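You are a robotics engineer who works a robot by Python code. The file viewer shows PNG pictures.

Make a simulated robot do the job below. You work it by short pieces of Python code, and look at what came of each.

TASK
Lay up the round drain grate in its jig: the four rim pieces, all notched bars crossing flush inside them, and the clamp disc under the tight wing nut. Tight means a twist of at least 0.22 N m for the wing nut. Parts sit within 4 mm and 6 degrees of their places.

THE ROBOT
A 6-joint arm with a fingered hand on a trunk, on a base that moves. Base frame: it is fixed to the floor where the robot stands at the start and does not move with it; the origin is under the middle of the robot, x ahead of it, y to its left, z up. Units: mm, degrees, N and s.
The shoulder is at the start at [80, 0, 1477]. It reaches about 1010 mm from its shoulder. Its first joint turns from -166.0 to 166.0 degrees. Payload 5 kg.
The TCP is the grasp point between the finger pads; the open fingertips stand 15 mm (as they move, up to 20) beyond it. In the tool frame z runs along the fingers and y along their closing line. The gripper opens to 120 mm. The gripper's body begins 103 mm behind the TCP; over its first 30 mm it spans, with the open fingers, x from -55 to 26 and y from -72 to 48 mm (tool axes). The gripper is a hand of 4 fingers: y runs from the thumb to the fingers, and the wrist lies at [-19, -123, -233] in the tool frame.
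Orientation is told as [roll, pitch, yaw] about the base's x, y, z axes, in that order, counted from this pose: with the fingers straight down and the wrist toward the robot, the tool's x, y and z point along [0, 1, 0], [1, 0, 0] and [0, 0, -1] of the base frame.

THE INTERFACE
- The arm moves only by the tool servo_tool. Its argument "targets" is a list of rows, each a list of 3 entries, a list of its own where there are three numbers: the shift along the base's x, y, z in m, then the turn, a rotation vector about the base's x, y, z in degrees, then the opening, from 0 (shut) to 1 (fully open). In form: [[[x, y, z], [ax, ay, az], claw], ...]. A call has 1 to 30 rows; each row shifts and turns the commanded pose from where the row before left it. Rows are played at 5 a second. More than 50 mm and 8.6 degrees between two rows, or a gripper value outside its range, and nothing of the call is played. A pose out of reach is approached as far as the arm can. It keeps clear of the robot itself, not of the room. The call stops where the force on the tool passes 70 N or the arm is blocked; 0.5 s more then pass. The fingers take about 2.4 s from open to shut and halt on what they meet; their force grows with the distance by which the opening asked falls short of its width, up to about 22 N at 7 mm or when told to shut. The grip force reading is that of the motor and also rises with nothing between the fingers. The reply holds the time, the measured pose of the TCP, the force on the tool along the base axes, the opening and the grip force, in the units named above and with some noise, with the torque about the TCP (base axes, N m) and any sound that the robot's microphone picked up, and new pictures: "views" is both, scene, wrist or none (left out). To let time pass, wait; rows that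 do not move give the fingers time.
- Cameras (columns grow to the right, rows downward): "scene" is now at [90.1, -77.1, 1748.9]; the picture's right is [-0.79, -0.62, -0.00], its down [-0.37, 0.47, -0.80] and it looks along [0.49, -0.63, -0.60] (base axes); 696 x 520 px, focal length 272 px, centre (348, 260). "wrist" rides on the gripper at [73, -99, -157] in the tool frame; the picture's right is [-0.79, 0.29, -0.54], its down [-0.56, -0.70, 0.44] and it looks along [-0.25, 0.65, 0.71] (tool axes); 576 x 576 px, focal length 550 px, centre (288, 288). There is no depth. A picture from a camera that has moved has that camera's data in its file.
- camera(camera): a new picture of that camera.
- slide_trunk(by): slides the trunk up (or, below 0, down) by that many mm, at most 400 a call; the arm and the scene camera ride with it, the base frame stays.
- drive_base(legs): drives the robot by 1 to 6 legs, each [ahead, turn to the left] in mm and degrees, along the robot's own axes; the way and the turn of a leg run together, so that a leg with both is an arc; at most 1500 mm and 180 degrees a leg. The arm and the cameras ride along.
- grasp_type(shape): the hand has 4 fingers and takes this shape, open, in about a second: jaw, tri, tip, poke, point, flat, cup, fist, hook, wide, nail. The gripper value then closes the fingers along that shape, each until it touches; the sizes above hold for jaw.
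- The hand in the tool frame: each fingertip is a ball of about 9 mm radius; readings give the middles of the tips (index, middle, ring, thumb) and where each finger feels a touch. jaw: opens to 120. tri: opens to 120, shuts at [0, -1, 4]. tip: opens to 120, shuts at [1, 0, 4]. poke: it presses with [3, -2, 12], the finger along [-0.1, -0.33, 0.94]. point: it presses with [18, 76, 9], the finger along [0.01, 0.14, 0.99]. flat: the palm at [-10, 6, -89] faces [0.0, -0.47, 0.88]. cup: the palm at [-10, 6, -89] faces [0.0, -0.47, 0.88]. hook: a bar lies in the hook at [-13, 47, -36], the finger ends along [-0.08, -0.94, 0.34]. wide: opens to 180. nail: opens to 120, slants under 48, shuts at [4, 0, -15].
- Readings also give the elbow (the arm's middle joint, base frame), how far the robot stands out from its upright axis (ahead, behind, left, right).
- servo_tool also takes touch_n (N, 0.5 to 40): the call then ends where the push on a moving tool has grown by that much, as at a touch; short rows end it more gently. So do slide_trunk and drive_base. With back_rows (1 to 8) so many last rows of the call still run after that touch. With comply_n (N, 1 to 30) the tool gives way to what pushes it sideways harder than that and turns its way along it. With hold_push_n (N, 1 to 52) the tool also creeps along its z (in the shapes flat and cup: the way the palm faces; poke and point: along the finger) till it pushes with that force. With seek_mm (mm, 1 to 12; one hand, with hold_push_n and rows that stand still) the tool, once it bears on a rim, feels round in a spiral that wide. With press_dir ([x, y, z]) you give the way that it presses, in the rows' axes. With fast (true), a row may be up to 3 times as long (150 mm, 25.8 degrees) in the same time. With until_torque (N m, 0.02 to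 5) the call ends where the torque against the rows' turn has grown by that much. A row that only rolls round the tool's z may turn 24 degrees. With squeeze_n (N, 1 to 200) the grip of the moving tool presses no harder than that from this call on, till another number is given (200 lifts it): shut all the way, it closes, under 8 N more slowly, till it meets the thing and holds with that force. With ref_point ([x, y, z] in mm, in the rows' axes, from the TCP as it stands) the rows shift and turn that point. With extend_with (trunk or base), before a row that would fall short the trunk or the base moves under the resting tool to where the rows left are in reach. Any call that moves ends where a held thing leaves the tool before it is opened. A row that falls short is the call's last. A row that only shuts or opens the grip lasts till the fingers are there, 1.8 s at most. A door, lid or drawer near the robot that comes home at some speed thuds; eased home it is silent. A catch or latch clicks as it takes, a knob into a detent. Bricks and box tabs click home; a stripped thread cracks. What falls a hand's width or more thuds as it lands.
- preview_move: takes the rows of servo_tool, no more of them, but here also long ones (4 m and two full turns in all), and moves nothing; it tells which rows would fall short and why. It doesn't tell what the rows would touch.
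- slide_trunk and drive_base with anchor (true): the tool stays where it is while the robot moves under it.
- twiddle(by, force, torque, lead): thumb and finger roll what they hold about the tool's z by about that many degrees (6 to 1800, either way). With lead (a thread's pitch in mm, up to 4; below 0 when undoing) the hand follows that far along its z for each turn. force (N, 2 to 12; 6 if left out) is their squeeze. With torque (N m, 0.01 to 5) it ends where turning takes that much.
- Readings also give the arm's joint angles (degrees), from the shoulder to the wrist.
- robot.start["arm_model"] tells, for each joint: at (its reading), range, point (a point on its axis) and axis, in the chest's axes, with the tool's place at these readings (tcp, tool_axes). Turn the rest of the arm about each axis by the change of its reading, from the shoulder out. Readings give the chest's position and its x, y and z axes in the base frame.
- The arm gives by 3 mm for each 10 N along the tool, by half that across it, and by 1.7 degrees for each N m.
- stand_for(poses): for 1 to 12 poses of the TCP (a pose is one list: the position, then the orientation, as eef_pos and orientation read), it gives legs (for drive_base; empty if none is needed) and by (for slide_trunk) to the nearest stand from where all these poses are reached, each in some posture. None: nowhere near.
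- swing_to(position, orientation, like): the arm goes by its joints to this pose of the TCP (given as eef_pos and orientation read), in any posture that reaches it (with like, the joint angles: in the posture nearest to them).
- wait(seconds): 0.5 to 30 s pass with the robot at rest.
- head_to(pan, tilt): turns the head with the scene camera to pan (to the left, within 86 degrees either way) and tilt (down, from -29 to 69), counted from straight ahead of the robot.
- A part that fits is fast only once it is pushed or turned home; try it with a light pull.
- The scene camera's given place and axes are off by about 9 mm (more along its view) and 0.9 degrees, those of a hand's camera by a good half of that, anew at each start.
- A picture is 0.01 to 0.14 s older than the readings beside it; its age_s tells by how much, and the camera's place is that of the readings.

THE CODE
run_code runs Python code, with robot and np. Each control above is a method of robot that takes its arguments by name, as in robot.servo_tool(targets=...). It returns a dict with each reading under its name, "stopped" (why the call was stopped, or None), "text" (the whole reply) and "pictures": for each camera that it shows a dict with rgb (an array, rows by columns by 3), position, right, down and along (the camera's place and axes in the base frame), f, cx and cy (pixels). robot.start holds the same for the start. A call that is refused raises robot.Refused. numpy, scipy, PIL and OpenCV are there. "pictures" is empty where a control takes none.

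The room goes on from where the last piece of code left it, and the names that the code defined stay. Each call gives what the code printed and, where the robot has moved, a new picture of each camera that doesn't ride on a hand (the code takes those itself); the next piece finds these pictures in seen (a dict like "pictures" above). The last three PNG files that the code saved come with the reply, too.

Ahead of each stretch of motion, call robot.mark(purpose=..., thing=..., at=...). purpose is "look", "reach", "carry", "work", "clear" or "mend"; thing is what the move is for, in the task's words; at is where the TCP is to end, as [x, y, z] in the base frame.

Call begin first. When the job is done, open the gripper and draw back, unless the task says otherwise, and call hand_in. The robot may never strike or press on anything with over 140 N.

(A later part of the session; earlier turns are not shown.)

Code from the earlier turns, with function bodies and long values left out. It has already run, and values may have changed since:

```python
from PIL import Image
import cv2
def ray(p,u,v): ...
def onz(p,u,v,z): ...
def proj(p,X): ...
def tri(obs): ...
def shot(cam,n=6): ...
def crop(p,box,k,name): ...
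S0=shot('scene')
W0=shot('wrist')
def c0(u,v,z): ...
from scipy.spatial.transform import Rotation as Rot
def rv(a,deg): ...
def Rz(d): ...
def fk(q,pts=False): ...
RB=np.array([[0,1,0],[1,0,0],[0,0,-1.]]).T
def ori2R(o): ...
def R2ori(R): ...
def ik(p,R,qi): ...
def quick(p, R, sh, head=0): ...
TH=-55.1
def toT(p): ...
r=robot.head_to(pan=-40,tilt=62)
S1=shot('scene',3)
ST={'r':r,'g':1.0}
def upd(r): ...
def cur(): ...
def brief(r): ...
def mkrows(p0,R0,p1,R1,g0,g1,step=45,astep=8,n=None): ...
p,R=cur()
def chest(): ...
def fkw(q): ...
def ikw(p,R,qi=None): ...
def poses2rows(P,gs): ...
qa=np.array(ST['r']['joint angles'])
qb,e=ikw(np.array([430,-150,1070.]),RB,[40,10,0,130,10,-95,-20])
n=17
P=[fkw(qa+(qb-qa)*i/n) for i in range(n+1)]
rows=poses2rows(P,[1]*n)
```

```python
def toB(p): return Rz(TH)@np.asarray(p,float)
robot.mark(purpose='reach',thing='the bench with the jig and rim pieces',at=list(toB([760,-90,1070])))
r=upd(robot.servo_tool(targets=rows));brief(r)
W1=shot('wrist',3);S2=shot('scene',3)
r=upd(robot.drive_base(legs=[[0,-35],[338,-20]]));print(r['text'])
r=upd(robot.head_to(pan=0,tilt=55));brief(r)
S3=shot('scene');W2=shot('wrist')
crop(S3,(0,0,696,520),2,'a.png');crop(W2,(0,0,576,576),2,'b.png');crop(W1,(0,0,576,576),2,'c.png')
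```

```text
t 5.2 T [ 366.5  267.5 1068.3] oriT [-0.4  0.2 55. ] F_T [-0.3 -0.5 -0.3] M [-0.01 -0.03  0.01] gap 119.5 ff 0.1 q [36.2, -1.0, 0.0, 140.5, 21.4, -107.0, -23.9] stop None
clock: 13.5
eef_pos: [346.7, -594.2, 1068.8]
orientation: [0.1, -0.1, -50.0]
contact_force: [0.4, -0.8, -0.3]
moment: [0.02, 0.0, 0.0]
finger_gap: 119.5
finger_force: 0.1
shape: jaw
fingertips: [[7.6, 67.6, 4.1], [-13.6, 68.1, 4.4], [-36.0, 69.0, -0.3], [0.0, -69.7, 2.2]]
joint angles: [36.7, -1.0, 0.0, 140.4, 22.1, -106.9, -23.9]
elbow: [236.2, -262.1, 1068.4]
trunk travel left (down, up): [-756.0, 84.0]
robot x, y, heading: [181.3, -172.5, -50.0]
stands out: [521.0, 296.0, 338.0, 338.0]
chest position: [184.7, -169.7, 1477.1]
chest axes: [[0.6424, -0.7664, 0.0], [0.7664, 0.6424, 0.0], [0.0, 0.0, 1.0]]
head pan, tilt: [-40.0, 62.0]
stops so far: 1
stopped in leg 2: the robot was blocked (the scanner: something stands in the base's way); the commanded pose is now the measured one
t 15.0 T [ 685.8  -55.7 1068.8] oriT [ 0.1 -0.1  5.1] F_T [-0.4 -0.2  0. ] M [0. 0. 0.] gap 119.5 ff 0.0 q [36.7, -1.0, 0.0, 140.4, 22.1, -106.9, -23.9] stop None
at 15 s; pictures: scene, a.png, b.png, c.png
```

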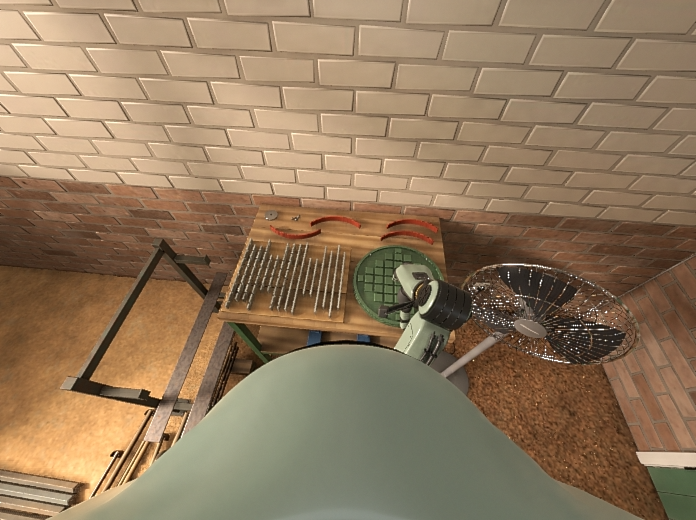

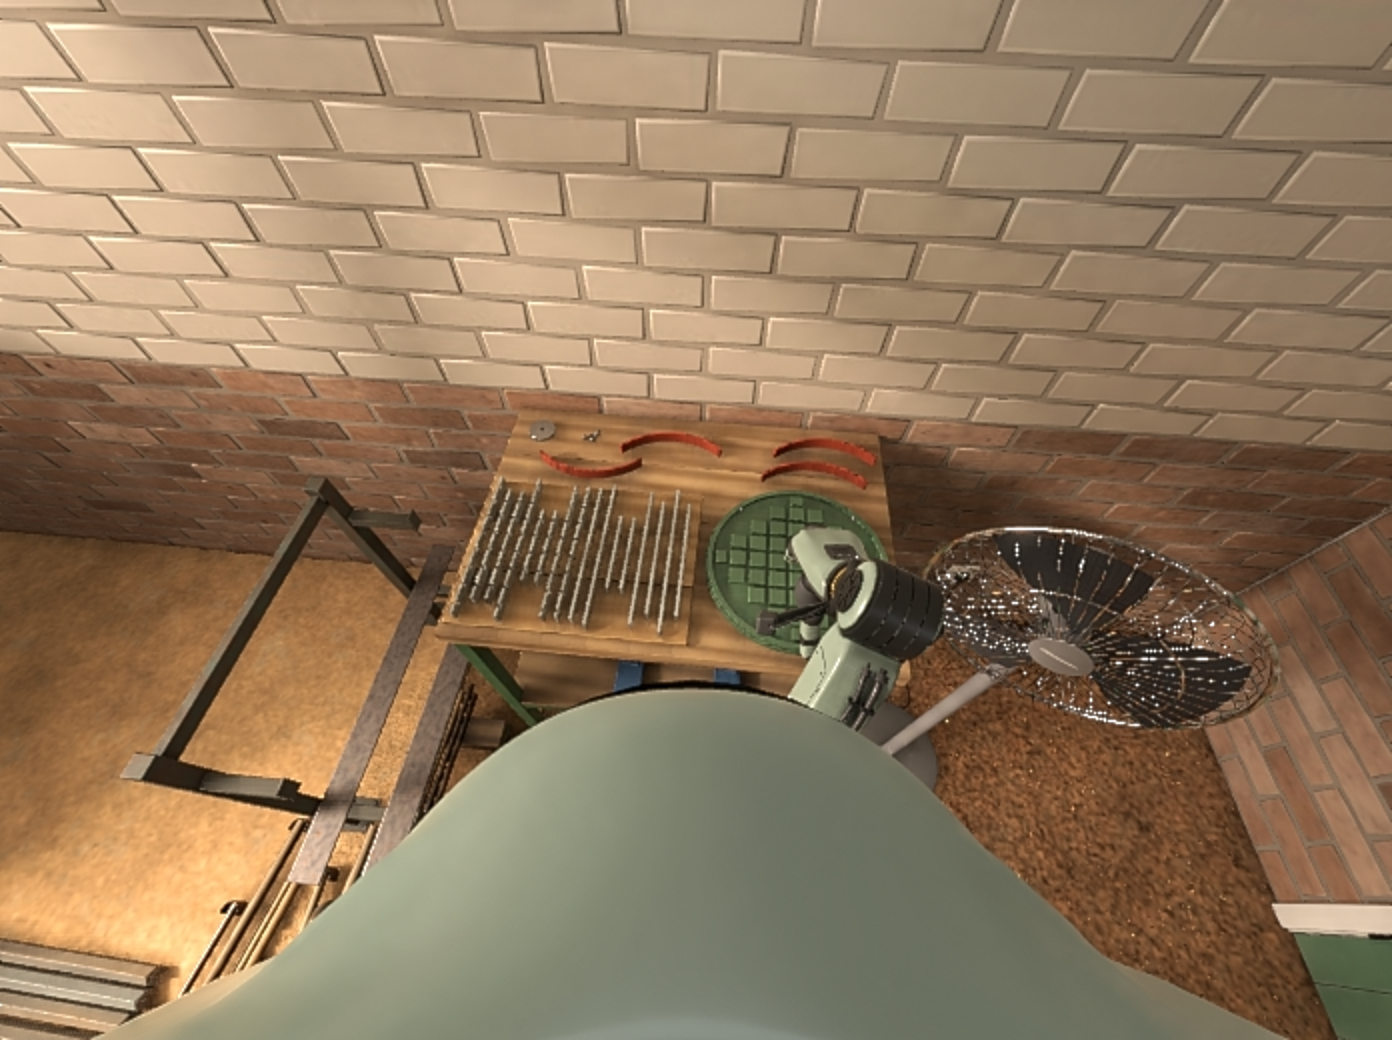

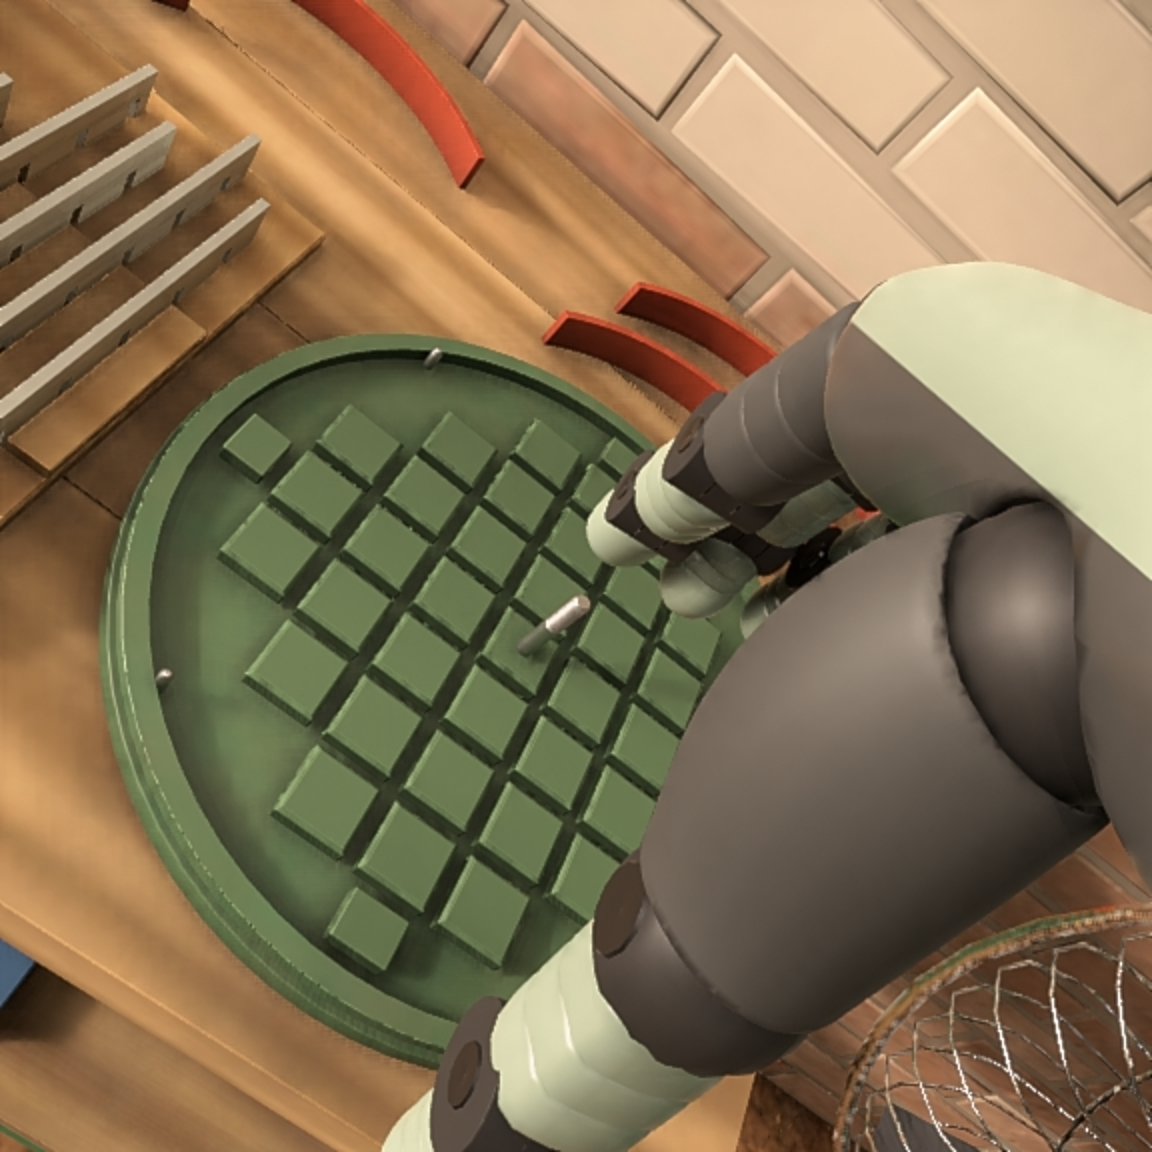

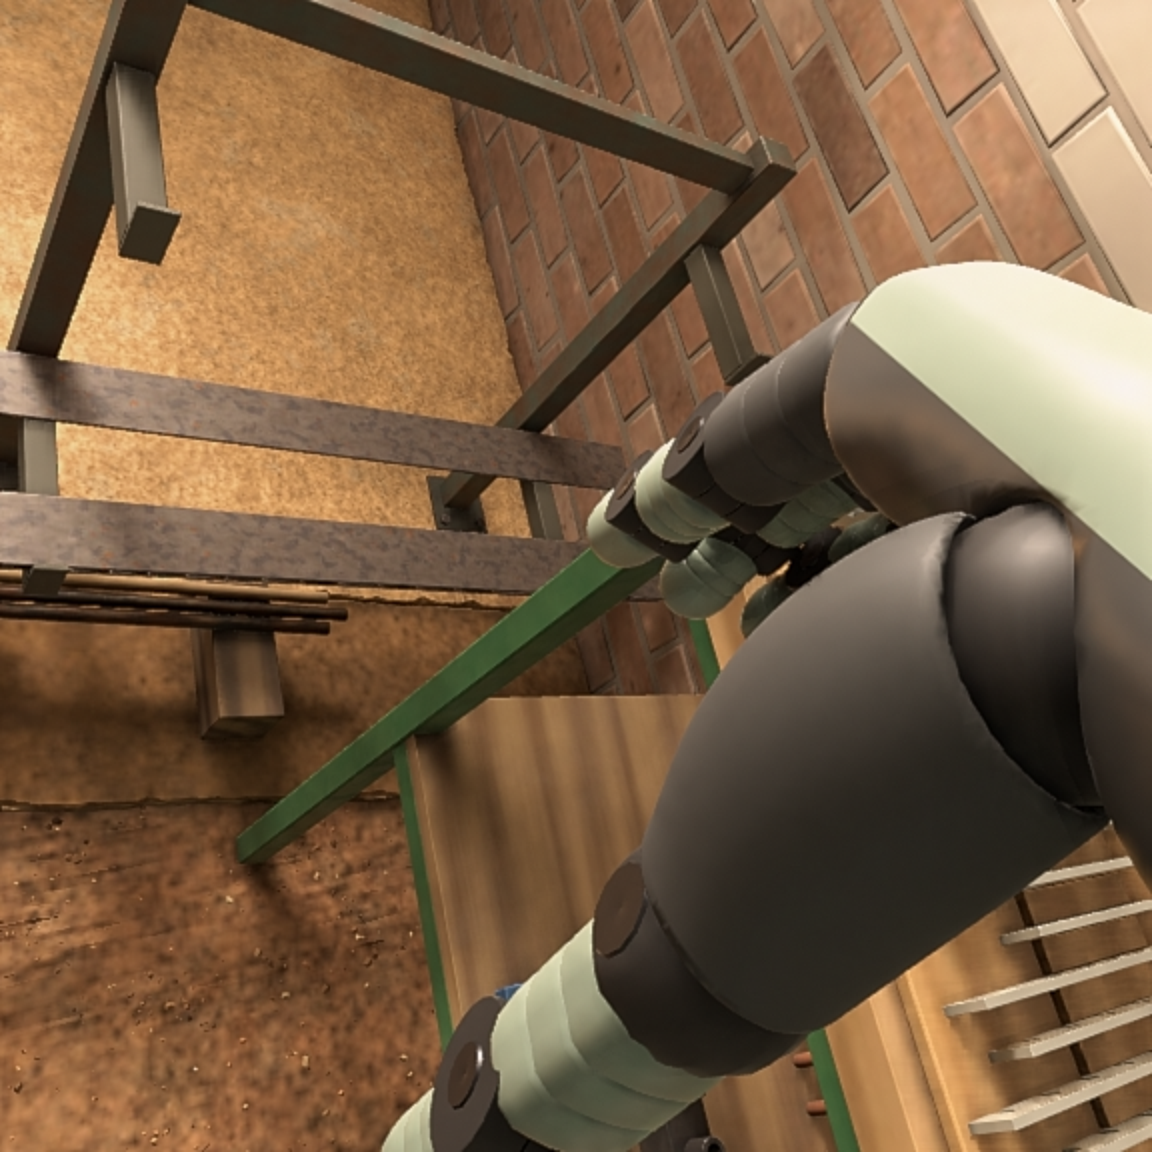

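```python
def ortho(p,x0,x1,y0,y1,z,res,interp=cv2.INTER_CUBIC):
    xs=np.arange(x1,x0,-res);ys=np.arange(y1,y0,-res)
    X,Y=np.meshgrid(xs,ys,indexing='ij')
    Pw=np.stack([X,Y,np.full_like(X,z,dtype=float)],-1)@Rz(TH).T
    uv=proj(p,Pw).astype(np.float32)
    return cv2.remap(p['rgb'],uv[...,0]-0.5,uv[...,1]-0.5,interp)
img=ortho(S0,-100,1300,-800,900,0,1.5).copy()
def px(x,y): return (int((900-y)/1.5),int((1300-x)/1.5))
c=toT([184.7,-169.7,0]);print(c)
pts=[c+Rz(5.1)@np.array([a,b,0]) for a,b in[(296,338),(296,-338),(-296,-338),(-296,338)]]
cv2.polylines(img,[np.array([px(*q[:2]) for q in pts])],True,(255,255,0),2)
cv2.circle(img,px(*c[:2]),int(296/1.5),(0,255,255),2)
Image.fromarray(img).save('a.png')
print(robot.stand_for(poses=[[*toB([1180,-133,870]),0,0,TH],[*toB([1174,481,860]),0,0,TH+20]]))
```

```text
[244.85511616  54.38889675   0.        ]
{'stopped': None, 'text': 'legs: [[300.0, 0.0]]\nby: -200.0', 'legs': [[300.0, 0.0]], 'by': -200.0, 'pictures': {}}
at 15 s; pictures: scene, a.png
```

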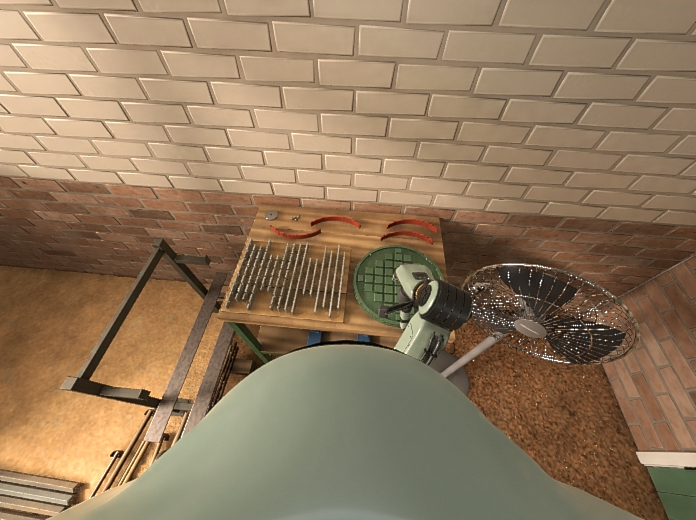

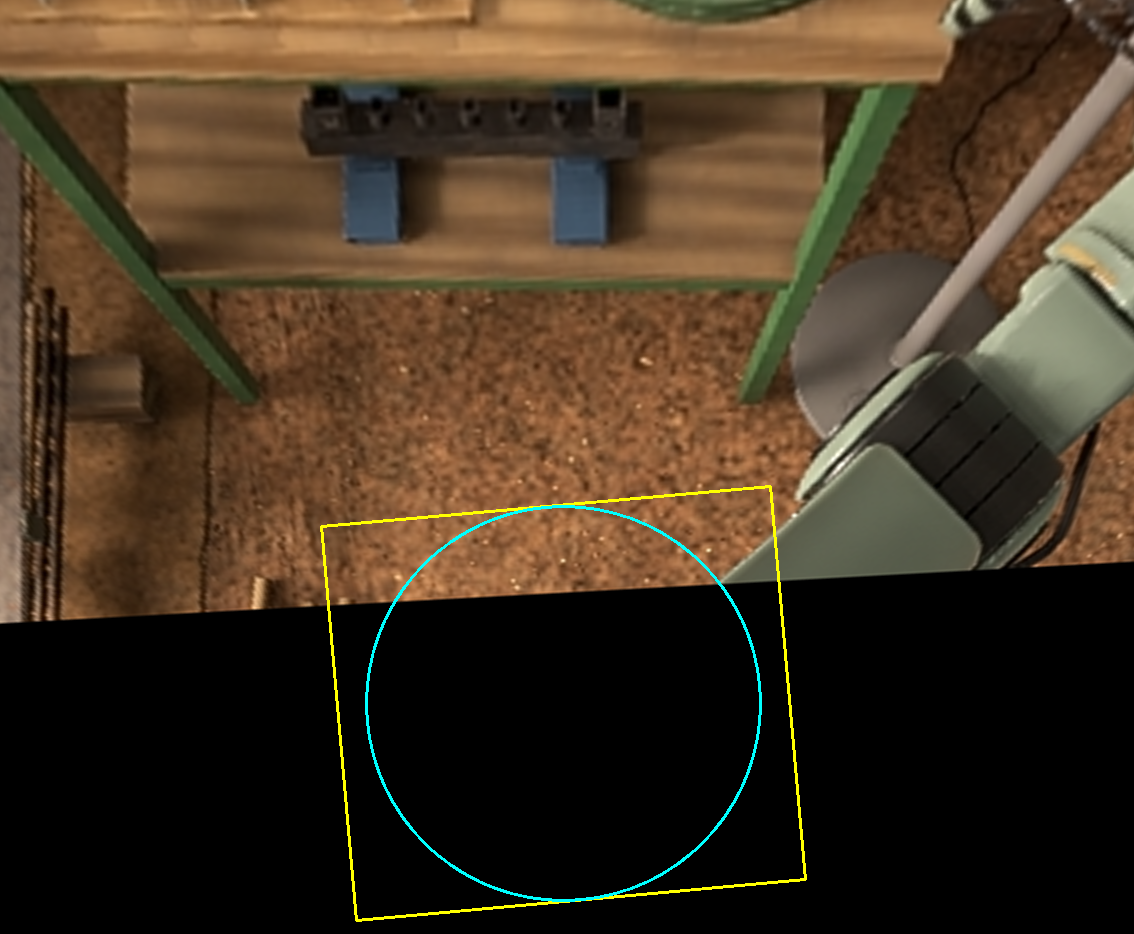

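```python
crop(S0,(200,470,340,520),10,'a.png')
crop(S3,(270,320,430,380),9,'b.png')
for z in (200,300,400):
    print(z,[np.round(Rz(-5.1)@(toT(onz(S3,u,v,z))-c))[:2] for u,v in[(285,351),(310,344),(340,341),(375,343),(397,348)]])
crop(S1,(60,270,400,440),4,'c.png')
```

```text
200 [array([559., 348.]), array([598., 213.]), array([614.,  45.]), array([ 603., -152.]), array([ 575., -273.])]
300 [array([529., 325.]), array([565., 199.]), array([581.,  42.]), array([ 570., -142.]), array([ 544., -255.])]
400 [array([500., 302.]), array([533., 185.]), array([548.,  39.]), array([ 538., -132.]), array([ 514., -237.])]
at 15 s; pictures: a.png, b.png, c.png
```

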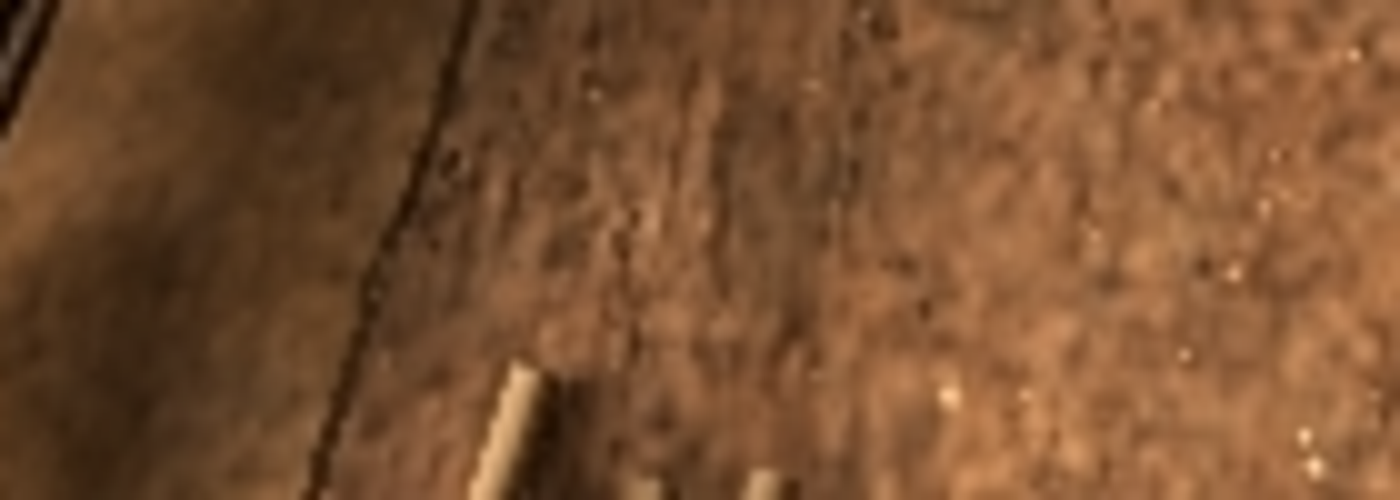

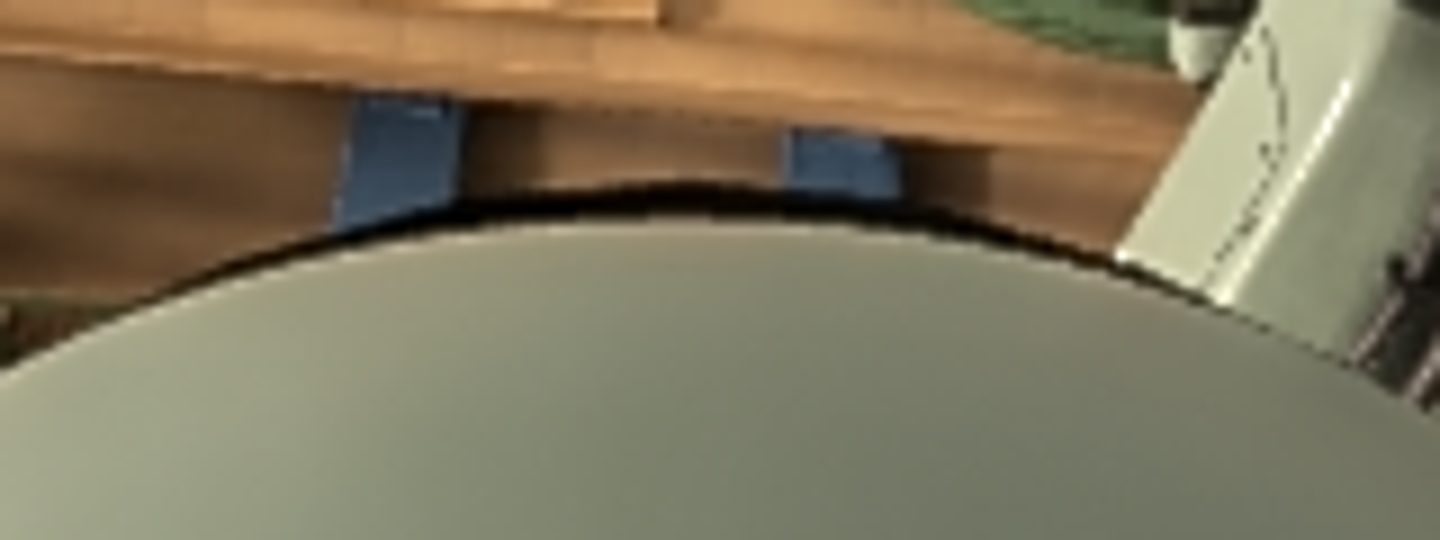

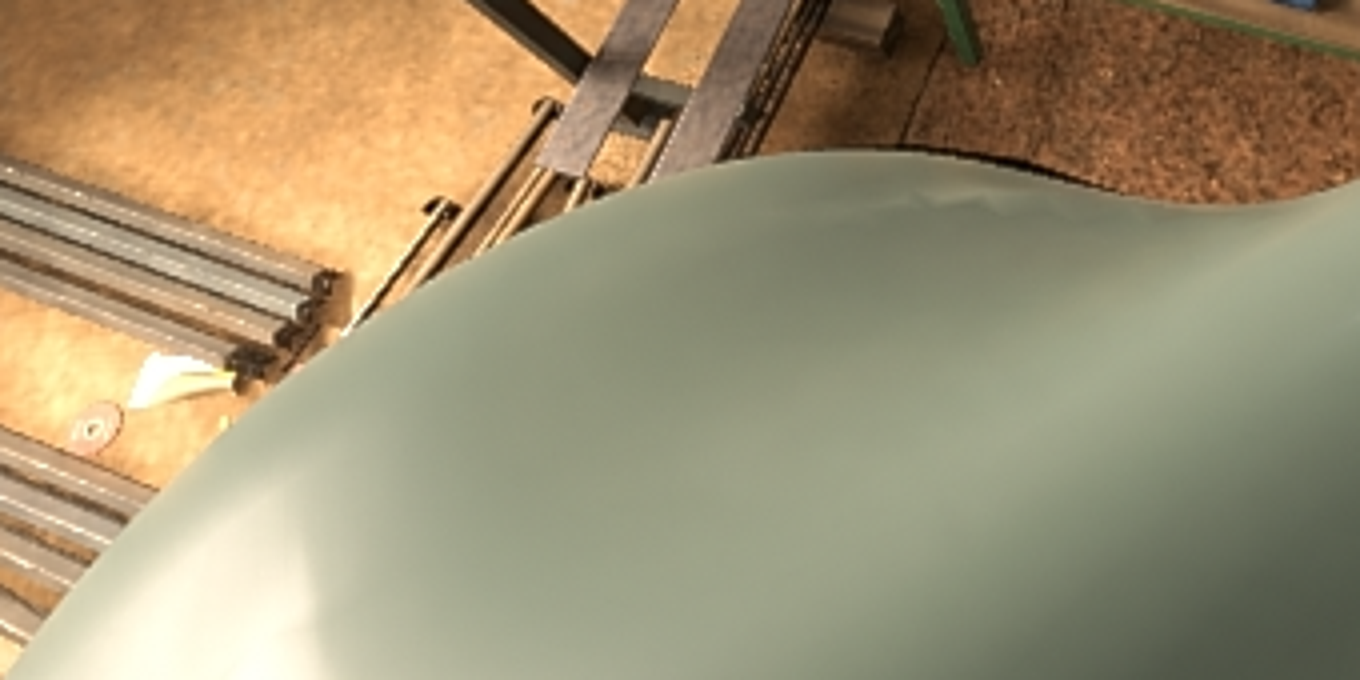

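```python
robot.mark(purpose='reach',thing='the bench with the jig and rim pieces',at=list(toB([775,-140,1069])))
r=upd(robot.drive_base(legs=[[0,-9],[112,0]]));print(r['text'])
print(toT(r['chest position']))
S4=shot('scene');W3=shot('wrist')
crop(S4,(180,170,520,370),4.5,'a.png');crop(W3,(0,0,576,576),2,'b.png')
```

```text
clock: 17.1
eef_pos: [332.8, -711.6, 1069.8]
orientation: [0.1, -0.3, -59.4]
contact_force: [-0.1, 0.2, 0.4]
moment: [-0.05, -0.04, 0.02]
finger_gap: 119.5
finger_force: 0.0
shape: jaw
fingertips: [[7.6, 67.6, 4.1], [-13.6, 68.1, 4.4], [-36.0, 69.0, -0.3], [0.0, -69.7, 2.2]]
joint angles: [36.8, -1.1, 0.0, 140.4, 22.2, -106.9, -23.9]
elbow: [284.0, -366.1, 1068.0]
trunk travel left (down, up): [-756.0, 84.0]
robot x, y, heading: [239.9, -268.9, -59.4]
stands out: [519.0, 296.0, 338.0, 338.0]
chest position: [241.3, -265.8, 1476.3]
chest axes: [[0.5107, -0.8598, 0.0016], [0.8598, 0.5107, 0.0004], [-0.0012, 0.0012, 1.0]]
head pan, tilt: [0.0, 55.1]
stops so far: 1
[ 356.05516787   45.82627449 1476.3       ]
at 17 s; pictures: scene, a.png, b.png
```

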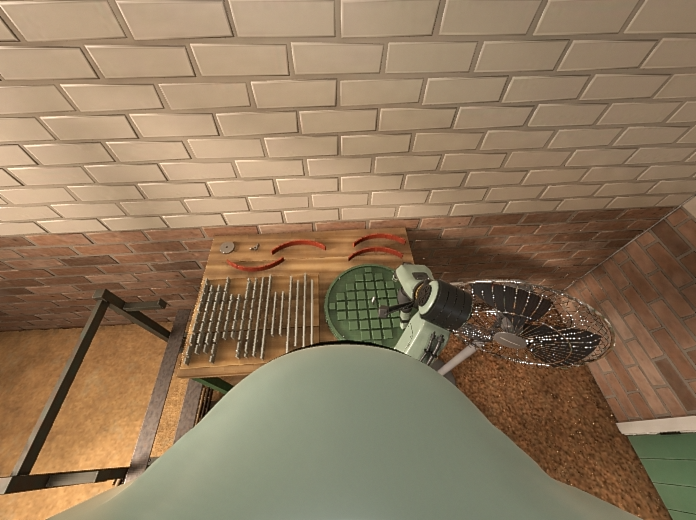

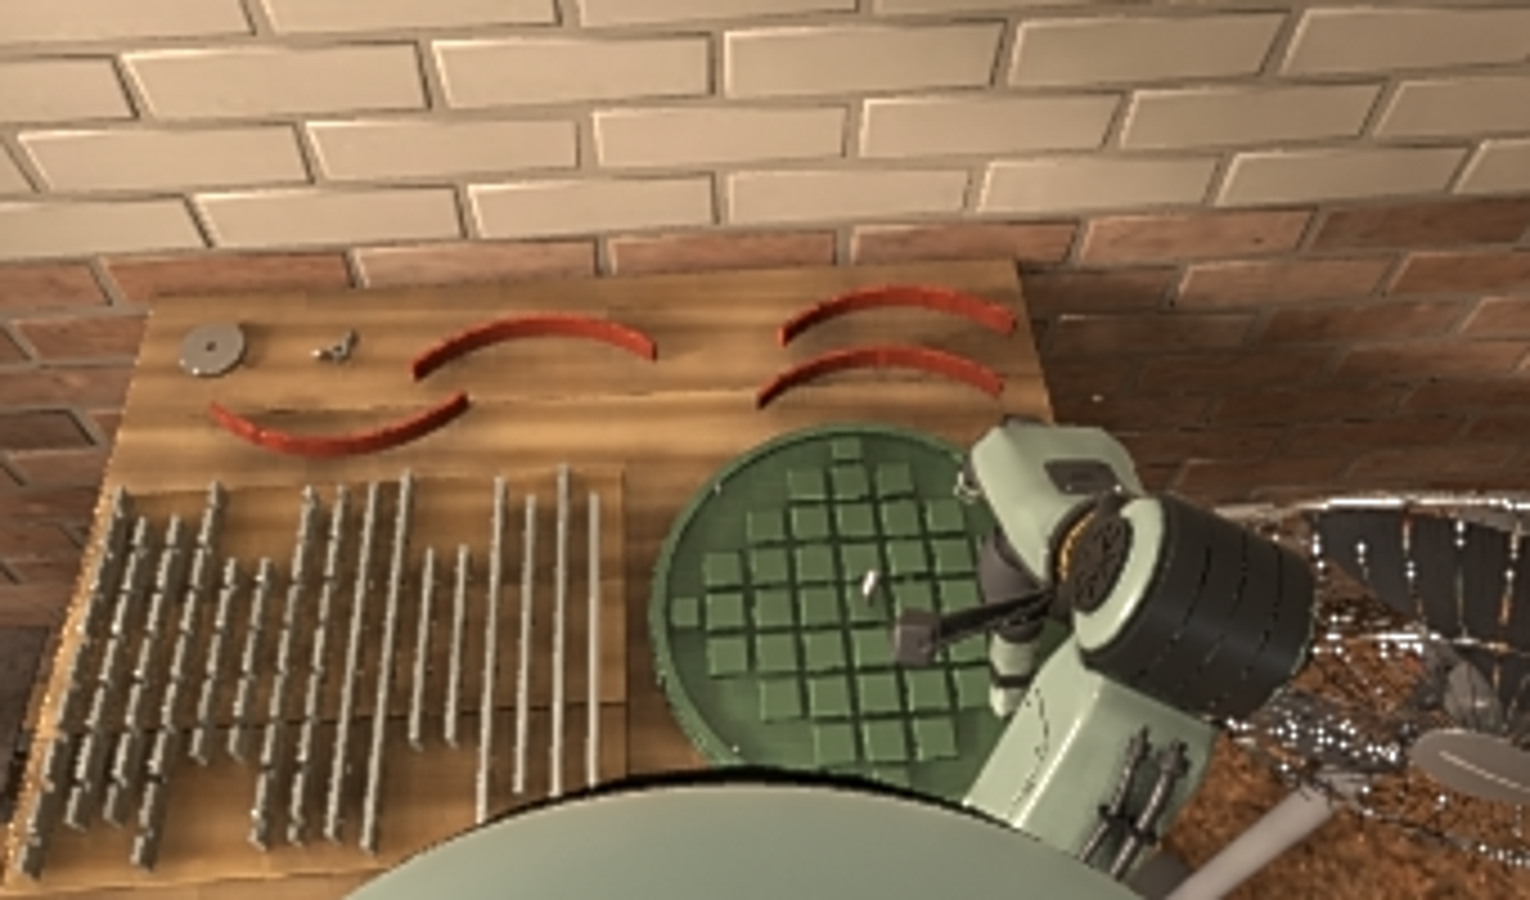

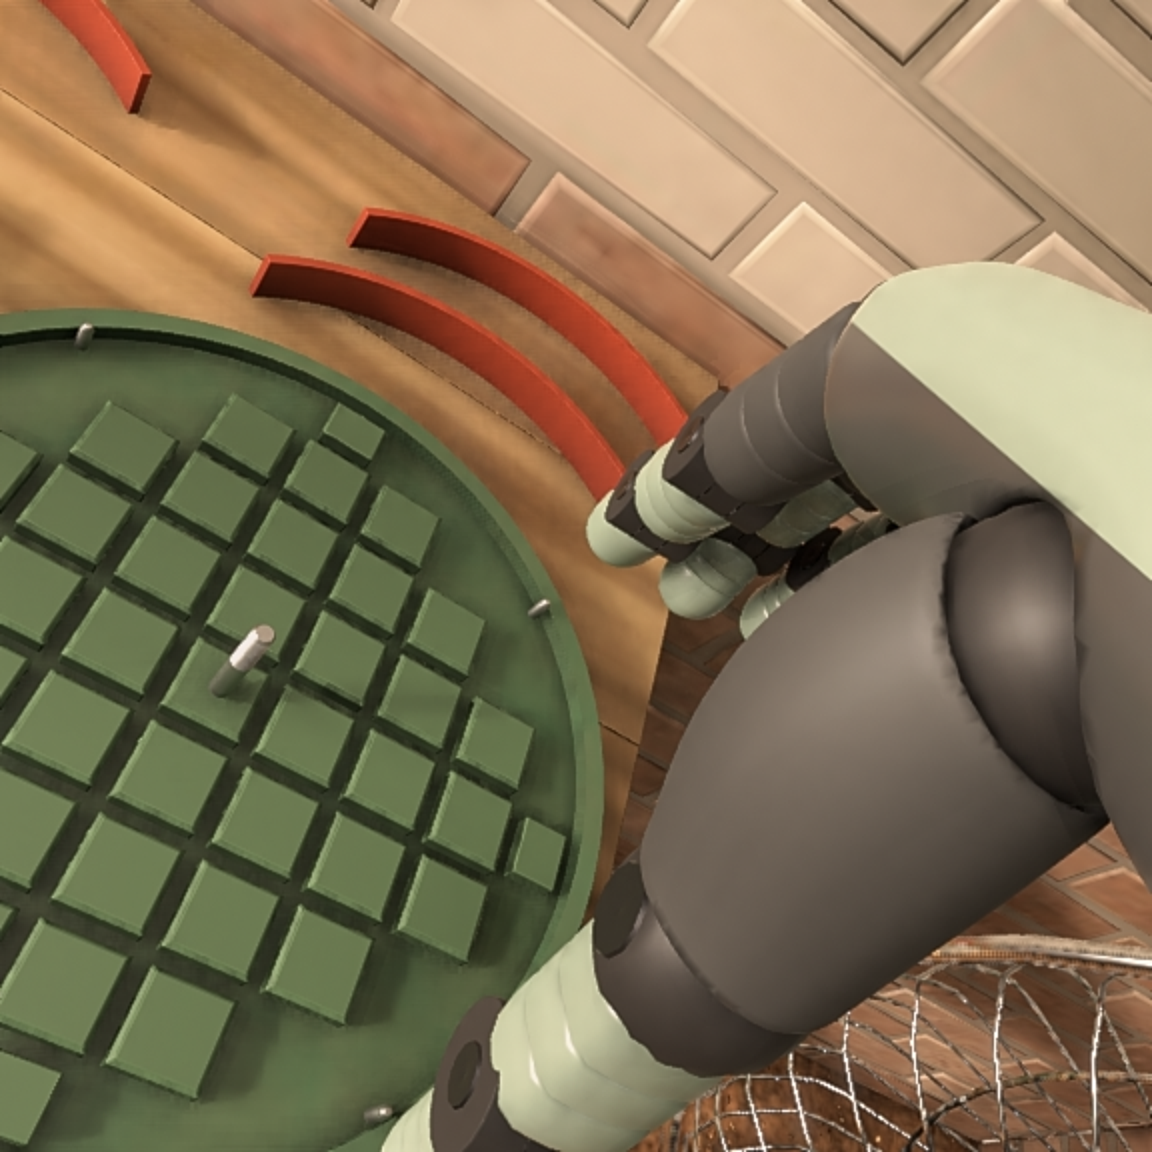

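```python
def T2(*obs):
    X,e=tri([(p,u/2,v/2) for p,u,v in obs]);return np.round(toT(X),1),e
print('studtop',T2((W2,583,602),(W3,264,633)))
print('studbot',T2((W2,526,648),(W3,219,690)))
print('pin',T2((W2,436,354),(W3,87,329)))
print('r4 top',T2((W2,564,313),(W3,269,257)),'bot',T2((W2,544,342),(W3,252,294)))
print('r3 top',T2((W2,637,283),(W3,366,209)),'bot',T2((W2,616,310),(W3,348,244)))
print('r2 top',T2((W2,484,157),(W3,151,74)),'bot',T2((W2,464,188),(W3,138,113)))
print('blk',T2((W2,478,656),(W3,163,697)),T2((W2,351,405),(W3,-1,-1))[0])
a=ortho(W2,700,1060,-260,100,872,0.4);b=ortho(W3,700,1060,-260,100,872,0.4)
Image.fromarray(np.hstack([a,b])).save('a.png')
crop(W3,(40,280,200,440),8,'b.png');crop(W2,(0,20,180,260),6,'c.png')
```

```text
studtop (array([870.8, -87.2, 908.3]), [array([0.6, 1.6]), array([-0.9, -1.8])])
studbot (array([866.5, -86.7, 867.9]), [array([0.8, 1.9]), array([-1.2, -2.1])])
pin (array([981.7,  21.9, 858.7]), [array([0.2, 0.9]), array([-0.4, -1.1])])
r4 top (array([1078.7,  -15.8,  854.1]), [array([0.1, 1.1]), array([-0.3, -1.2])]) bot (array([1069.3,  -17.5,  837.1]), [array([0.2, 1.1]), array([-0.4, -1.2])])
r3 top (array([1146.9,  -39.6,  854.8]), [array([0.1, 0.9]), array([-0.2, -1.1])]) bot (array([1139.2,  -40.8,  835.8]), [array([0.1, 1.1]), array([-0.3, -1.2])])
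r2 top (array([1134.9,   72.7,  857.2]), [array([0. , 1.1]), array([-0.3, -1.4])]) bot (array([1135. ,   72.5,  832.6]), [array([0. , 0.9]), array([-0.2, -1. ])])
blk (array([863.2, -73.7, 848.3]), [array([0.1, 0.3]), array([-0.1, -0.3])]) [ 726.6   -1.5 1132. ]
at 17 s; pictures: a.png, b.png, c.png
```

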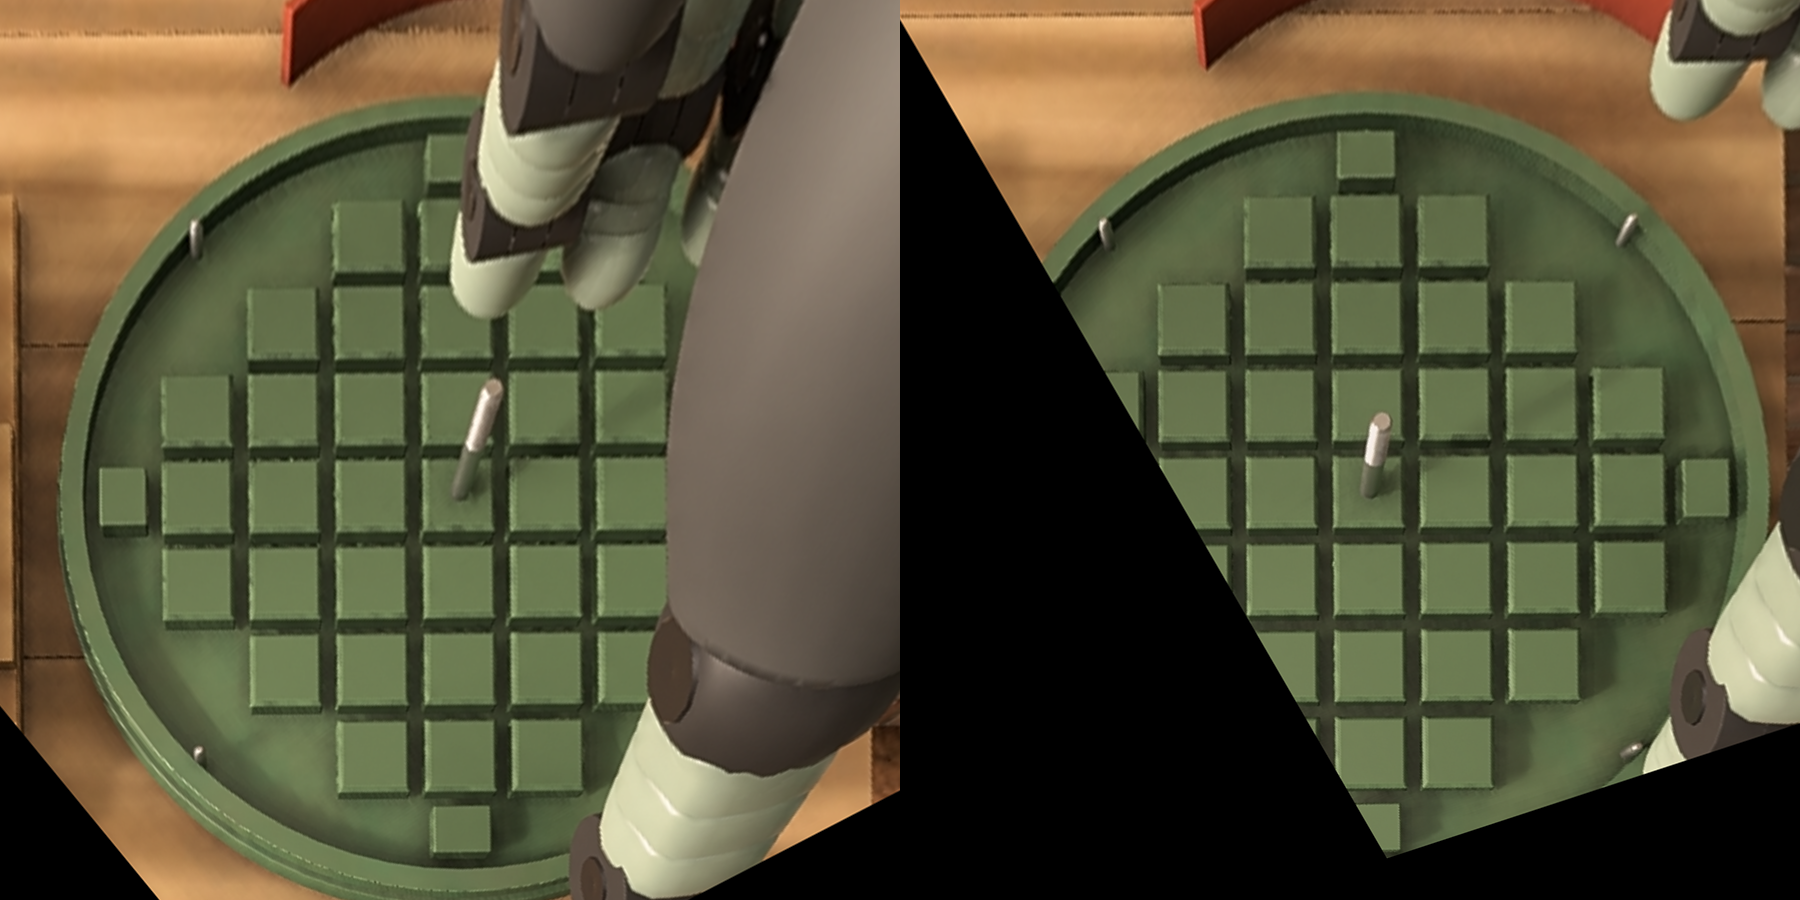

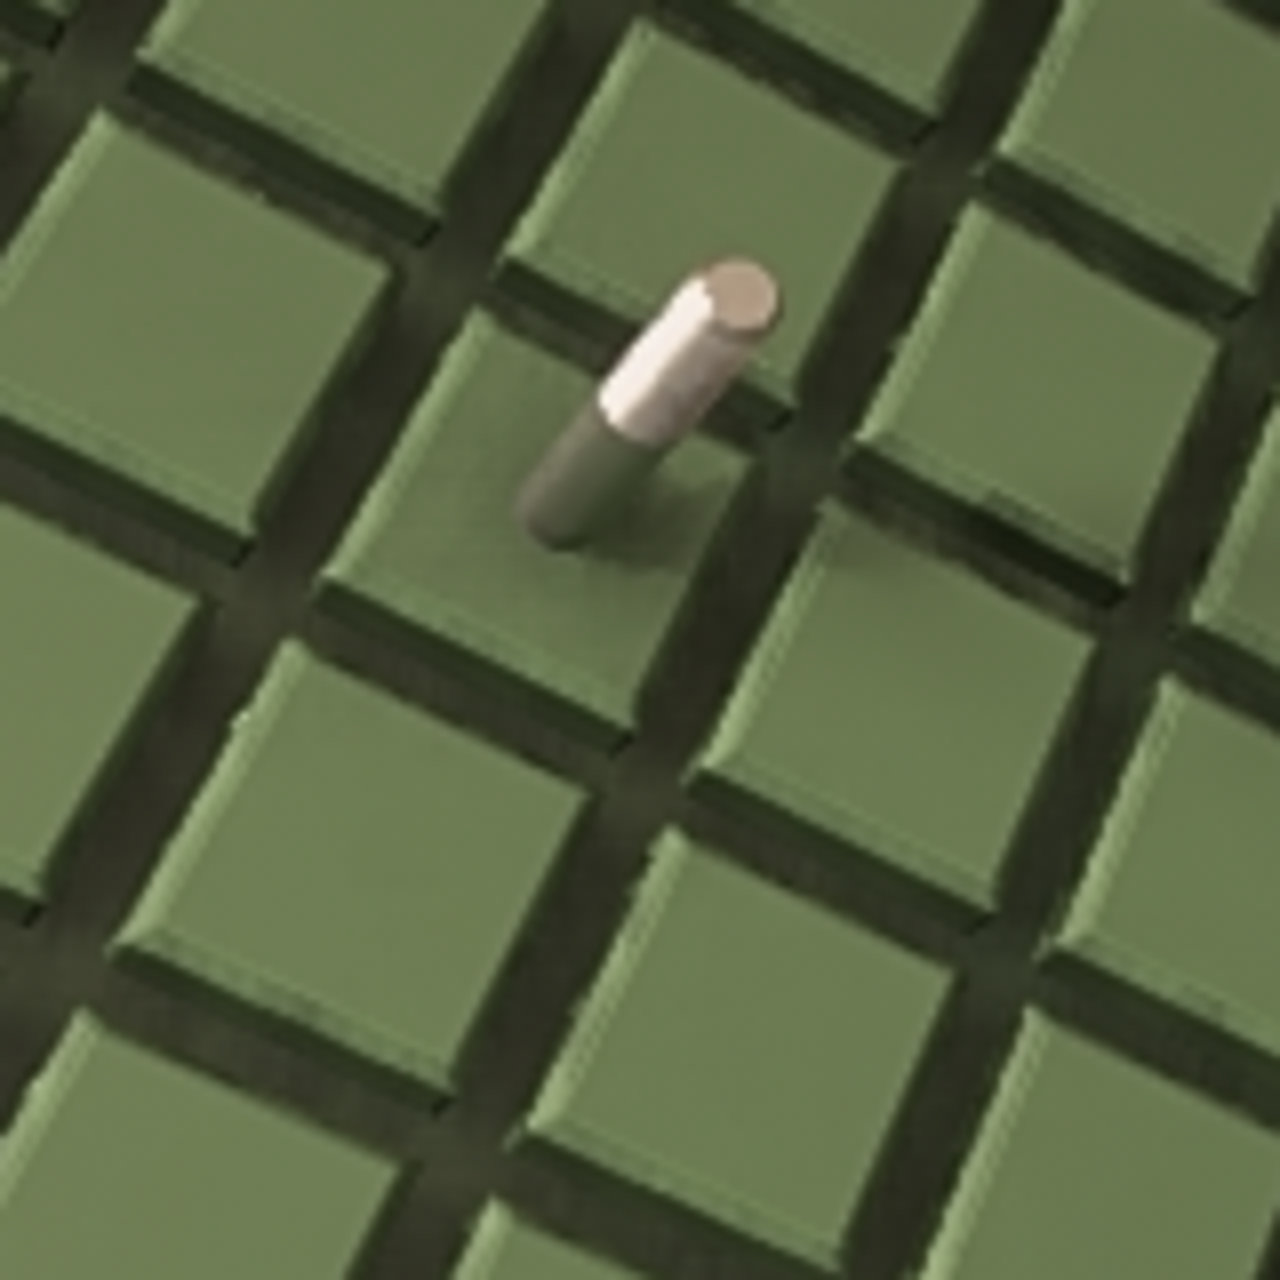

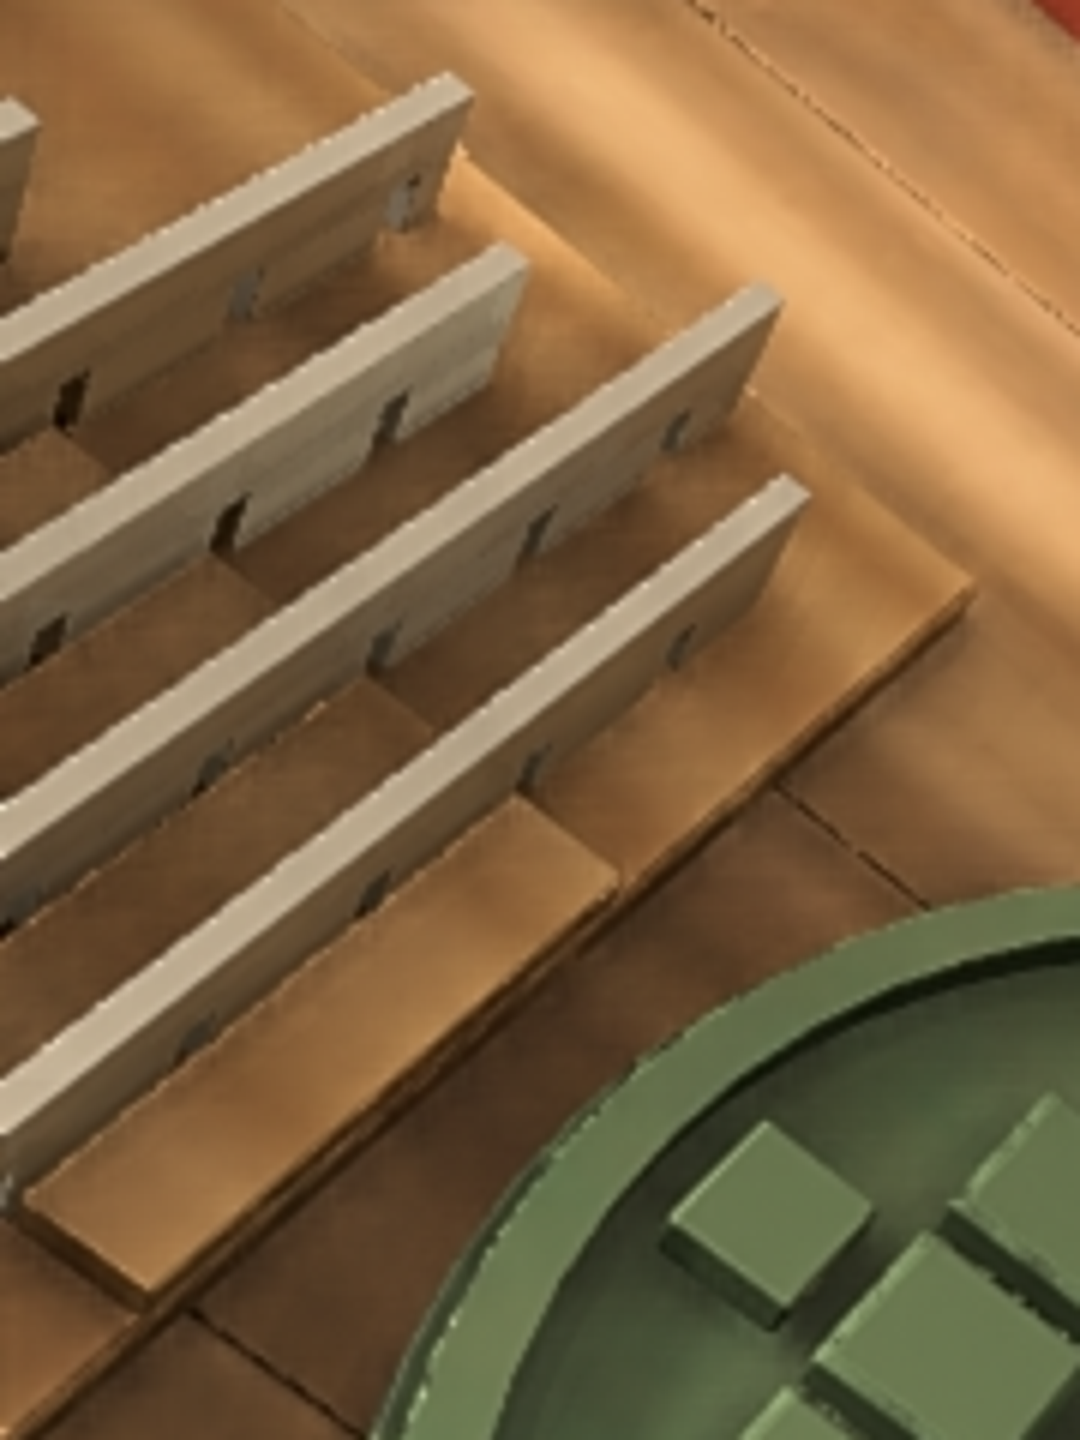

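```python
ps=[robot.camera(camera='wrist')['pictures']['wrist'] for i in range(4)]
for q in ps: print(q['position'],q['along'],q['right'],q['age_s'],q['f'])
print(np.std([q['rgb'].astype(float) for q in ps],0).mean())
def camR(p):
    M=np.array([p['right'],p['down'],p['along']],float).T
    U,_,V=np.linalg.svd(M);return U@V
p_,R_=cur()
print(R_.T@(W3['position']-p_),R_.T@camR(W3))
s=robot.start;print(ori2R(s['orientation']).T@(W0['position']-s['eef_pos']),ori2R(s['orientation']).T@camR(W0))
print(robot.camera(camera='wrist')['text'])
```

```text
[ 344.4 -588.8 1226.9] [ 0.1184 -0.6904 -0.7136] [-0.533  -0.6506  0.5409] 0.037 550.3
[ 344.4 -588.8 1226.9] [ 0.1184 -0.6904 -0.7136] [-0.533  -0.6506  0.5409] 0.037 550.3
[ 344.4 -588.8 1226.9] [ 0.1184 -0.6904 -0.7136] [-0.533  -0.6506  0.5409] 0.037 550.3
[ 344.4 -588.8 1226.9] [ 0.1184 -0.6904 -0.7136] [-0.533  -0.6506  0.5409] 0.037 550.3
5.211076572712719
[  72.76988225  -98.97030262 -157.49359808] [[-0.78902568 -0.56086027 -0.25074736]
 [ 0.29149281 -0.70104337  0.65082266]
 [-0.54080534  0.44042474  0.71662796]]
[  72.57075738  -97.77348912 -156.6       ] [[-0.78971252 -0.55858385 -0.25364979]
 [ 0.28605496 -0.70104528  0.65322896]
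 [-0.54270314  0.4433053   0.71340992]]
taken
at 17 s; pictures: none, as the robot has not moved
```

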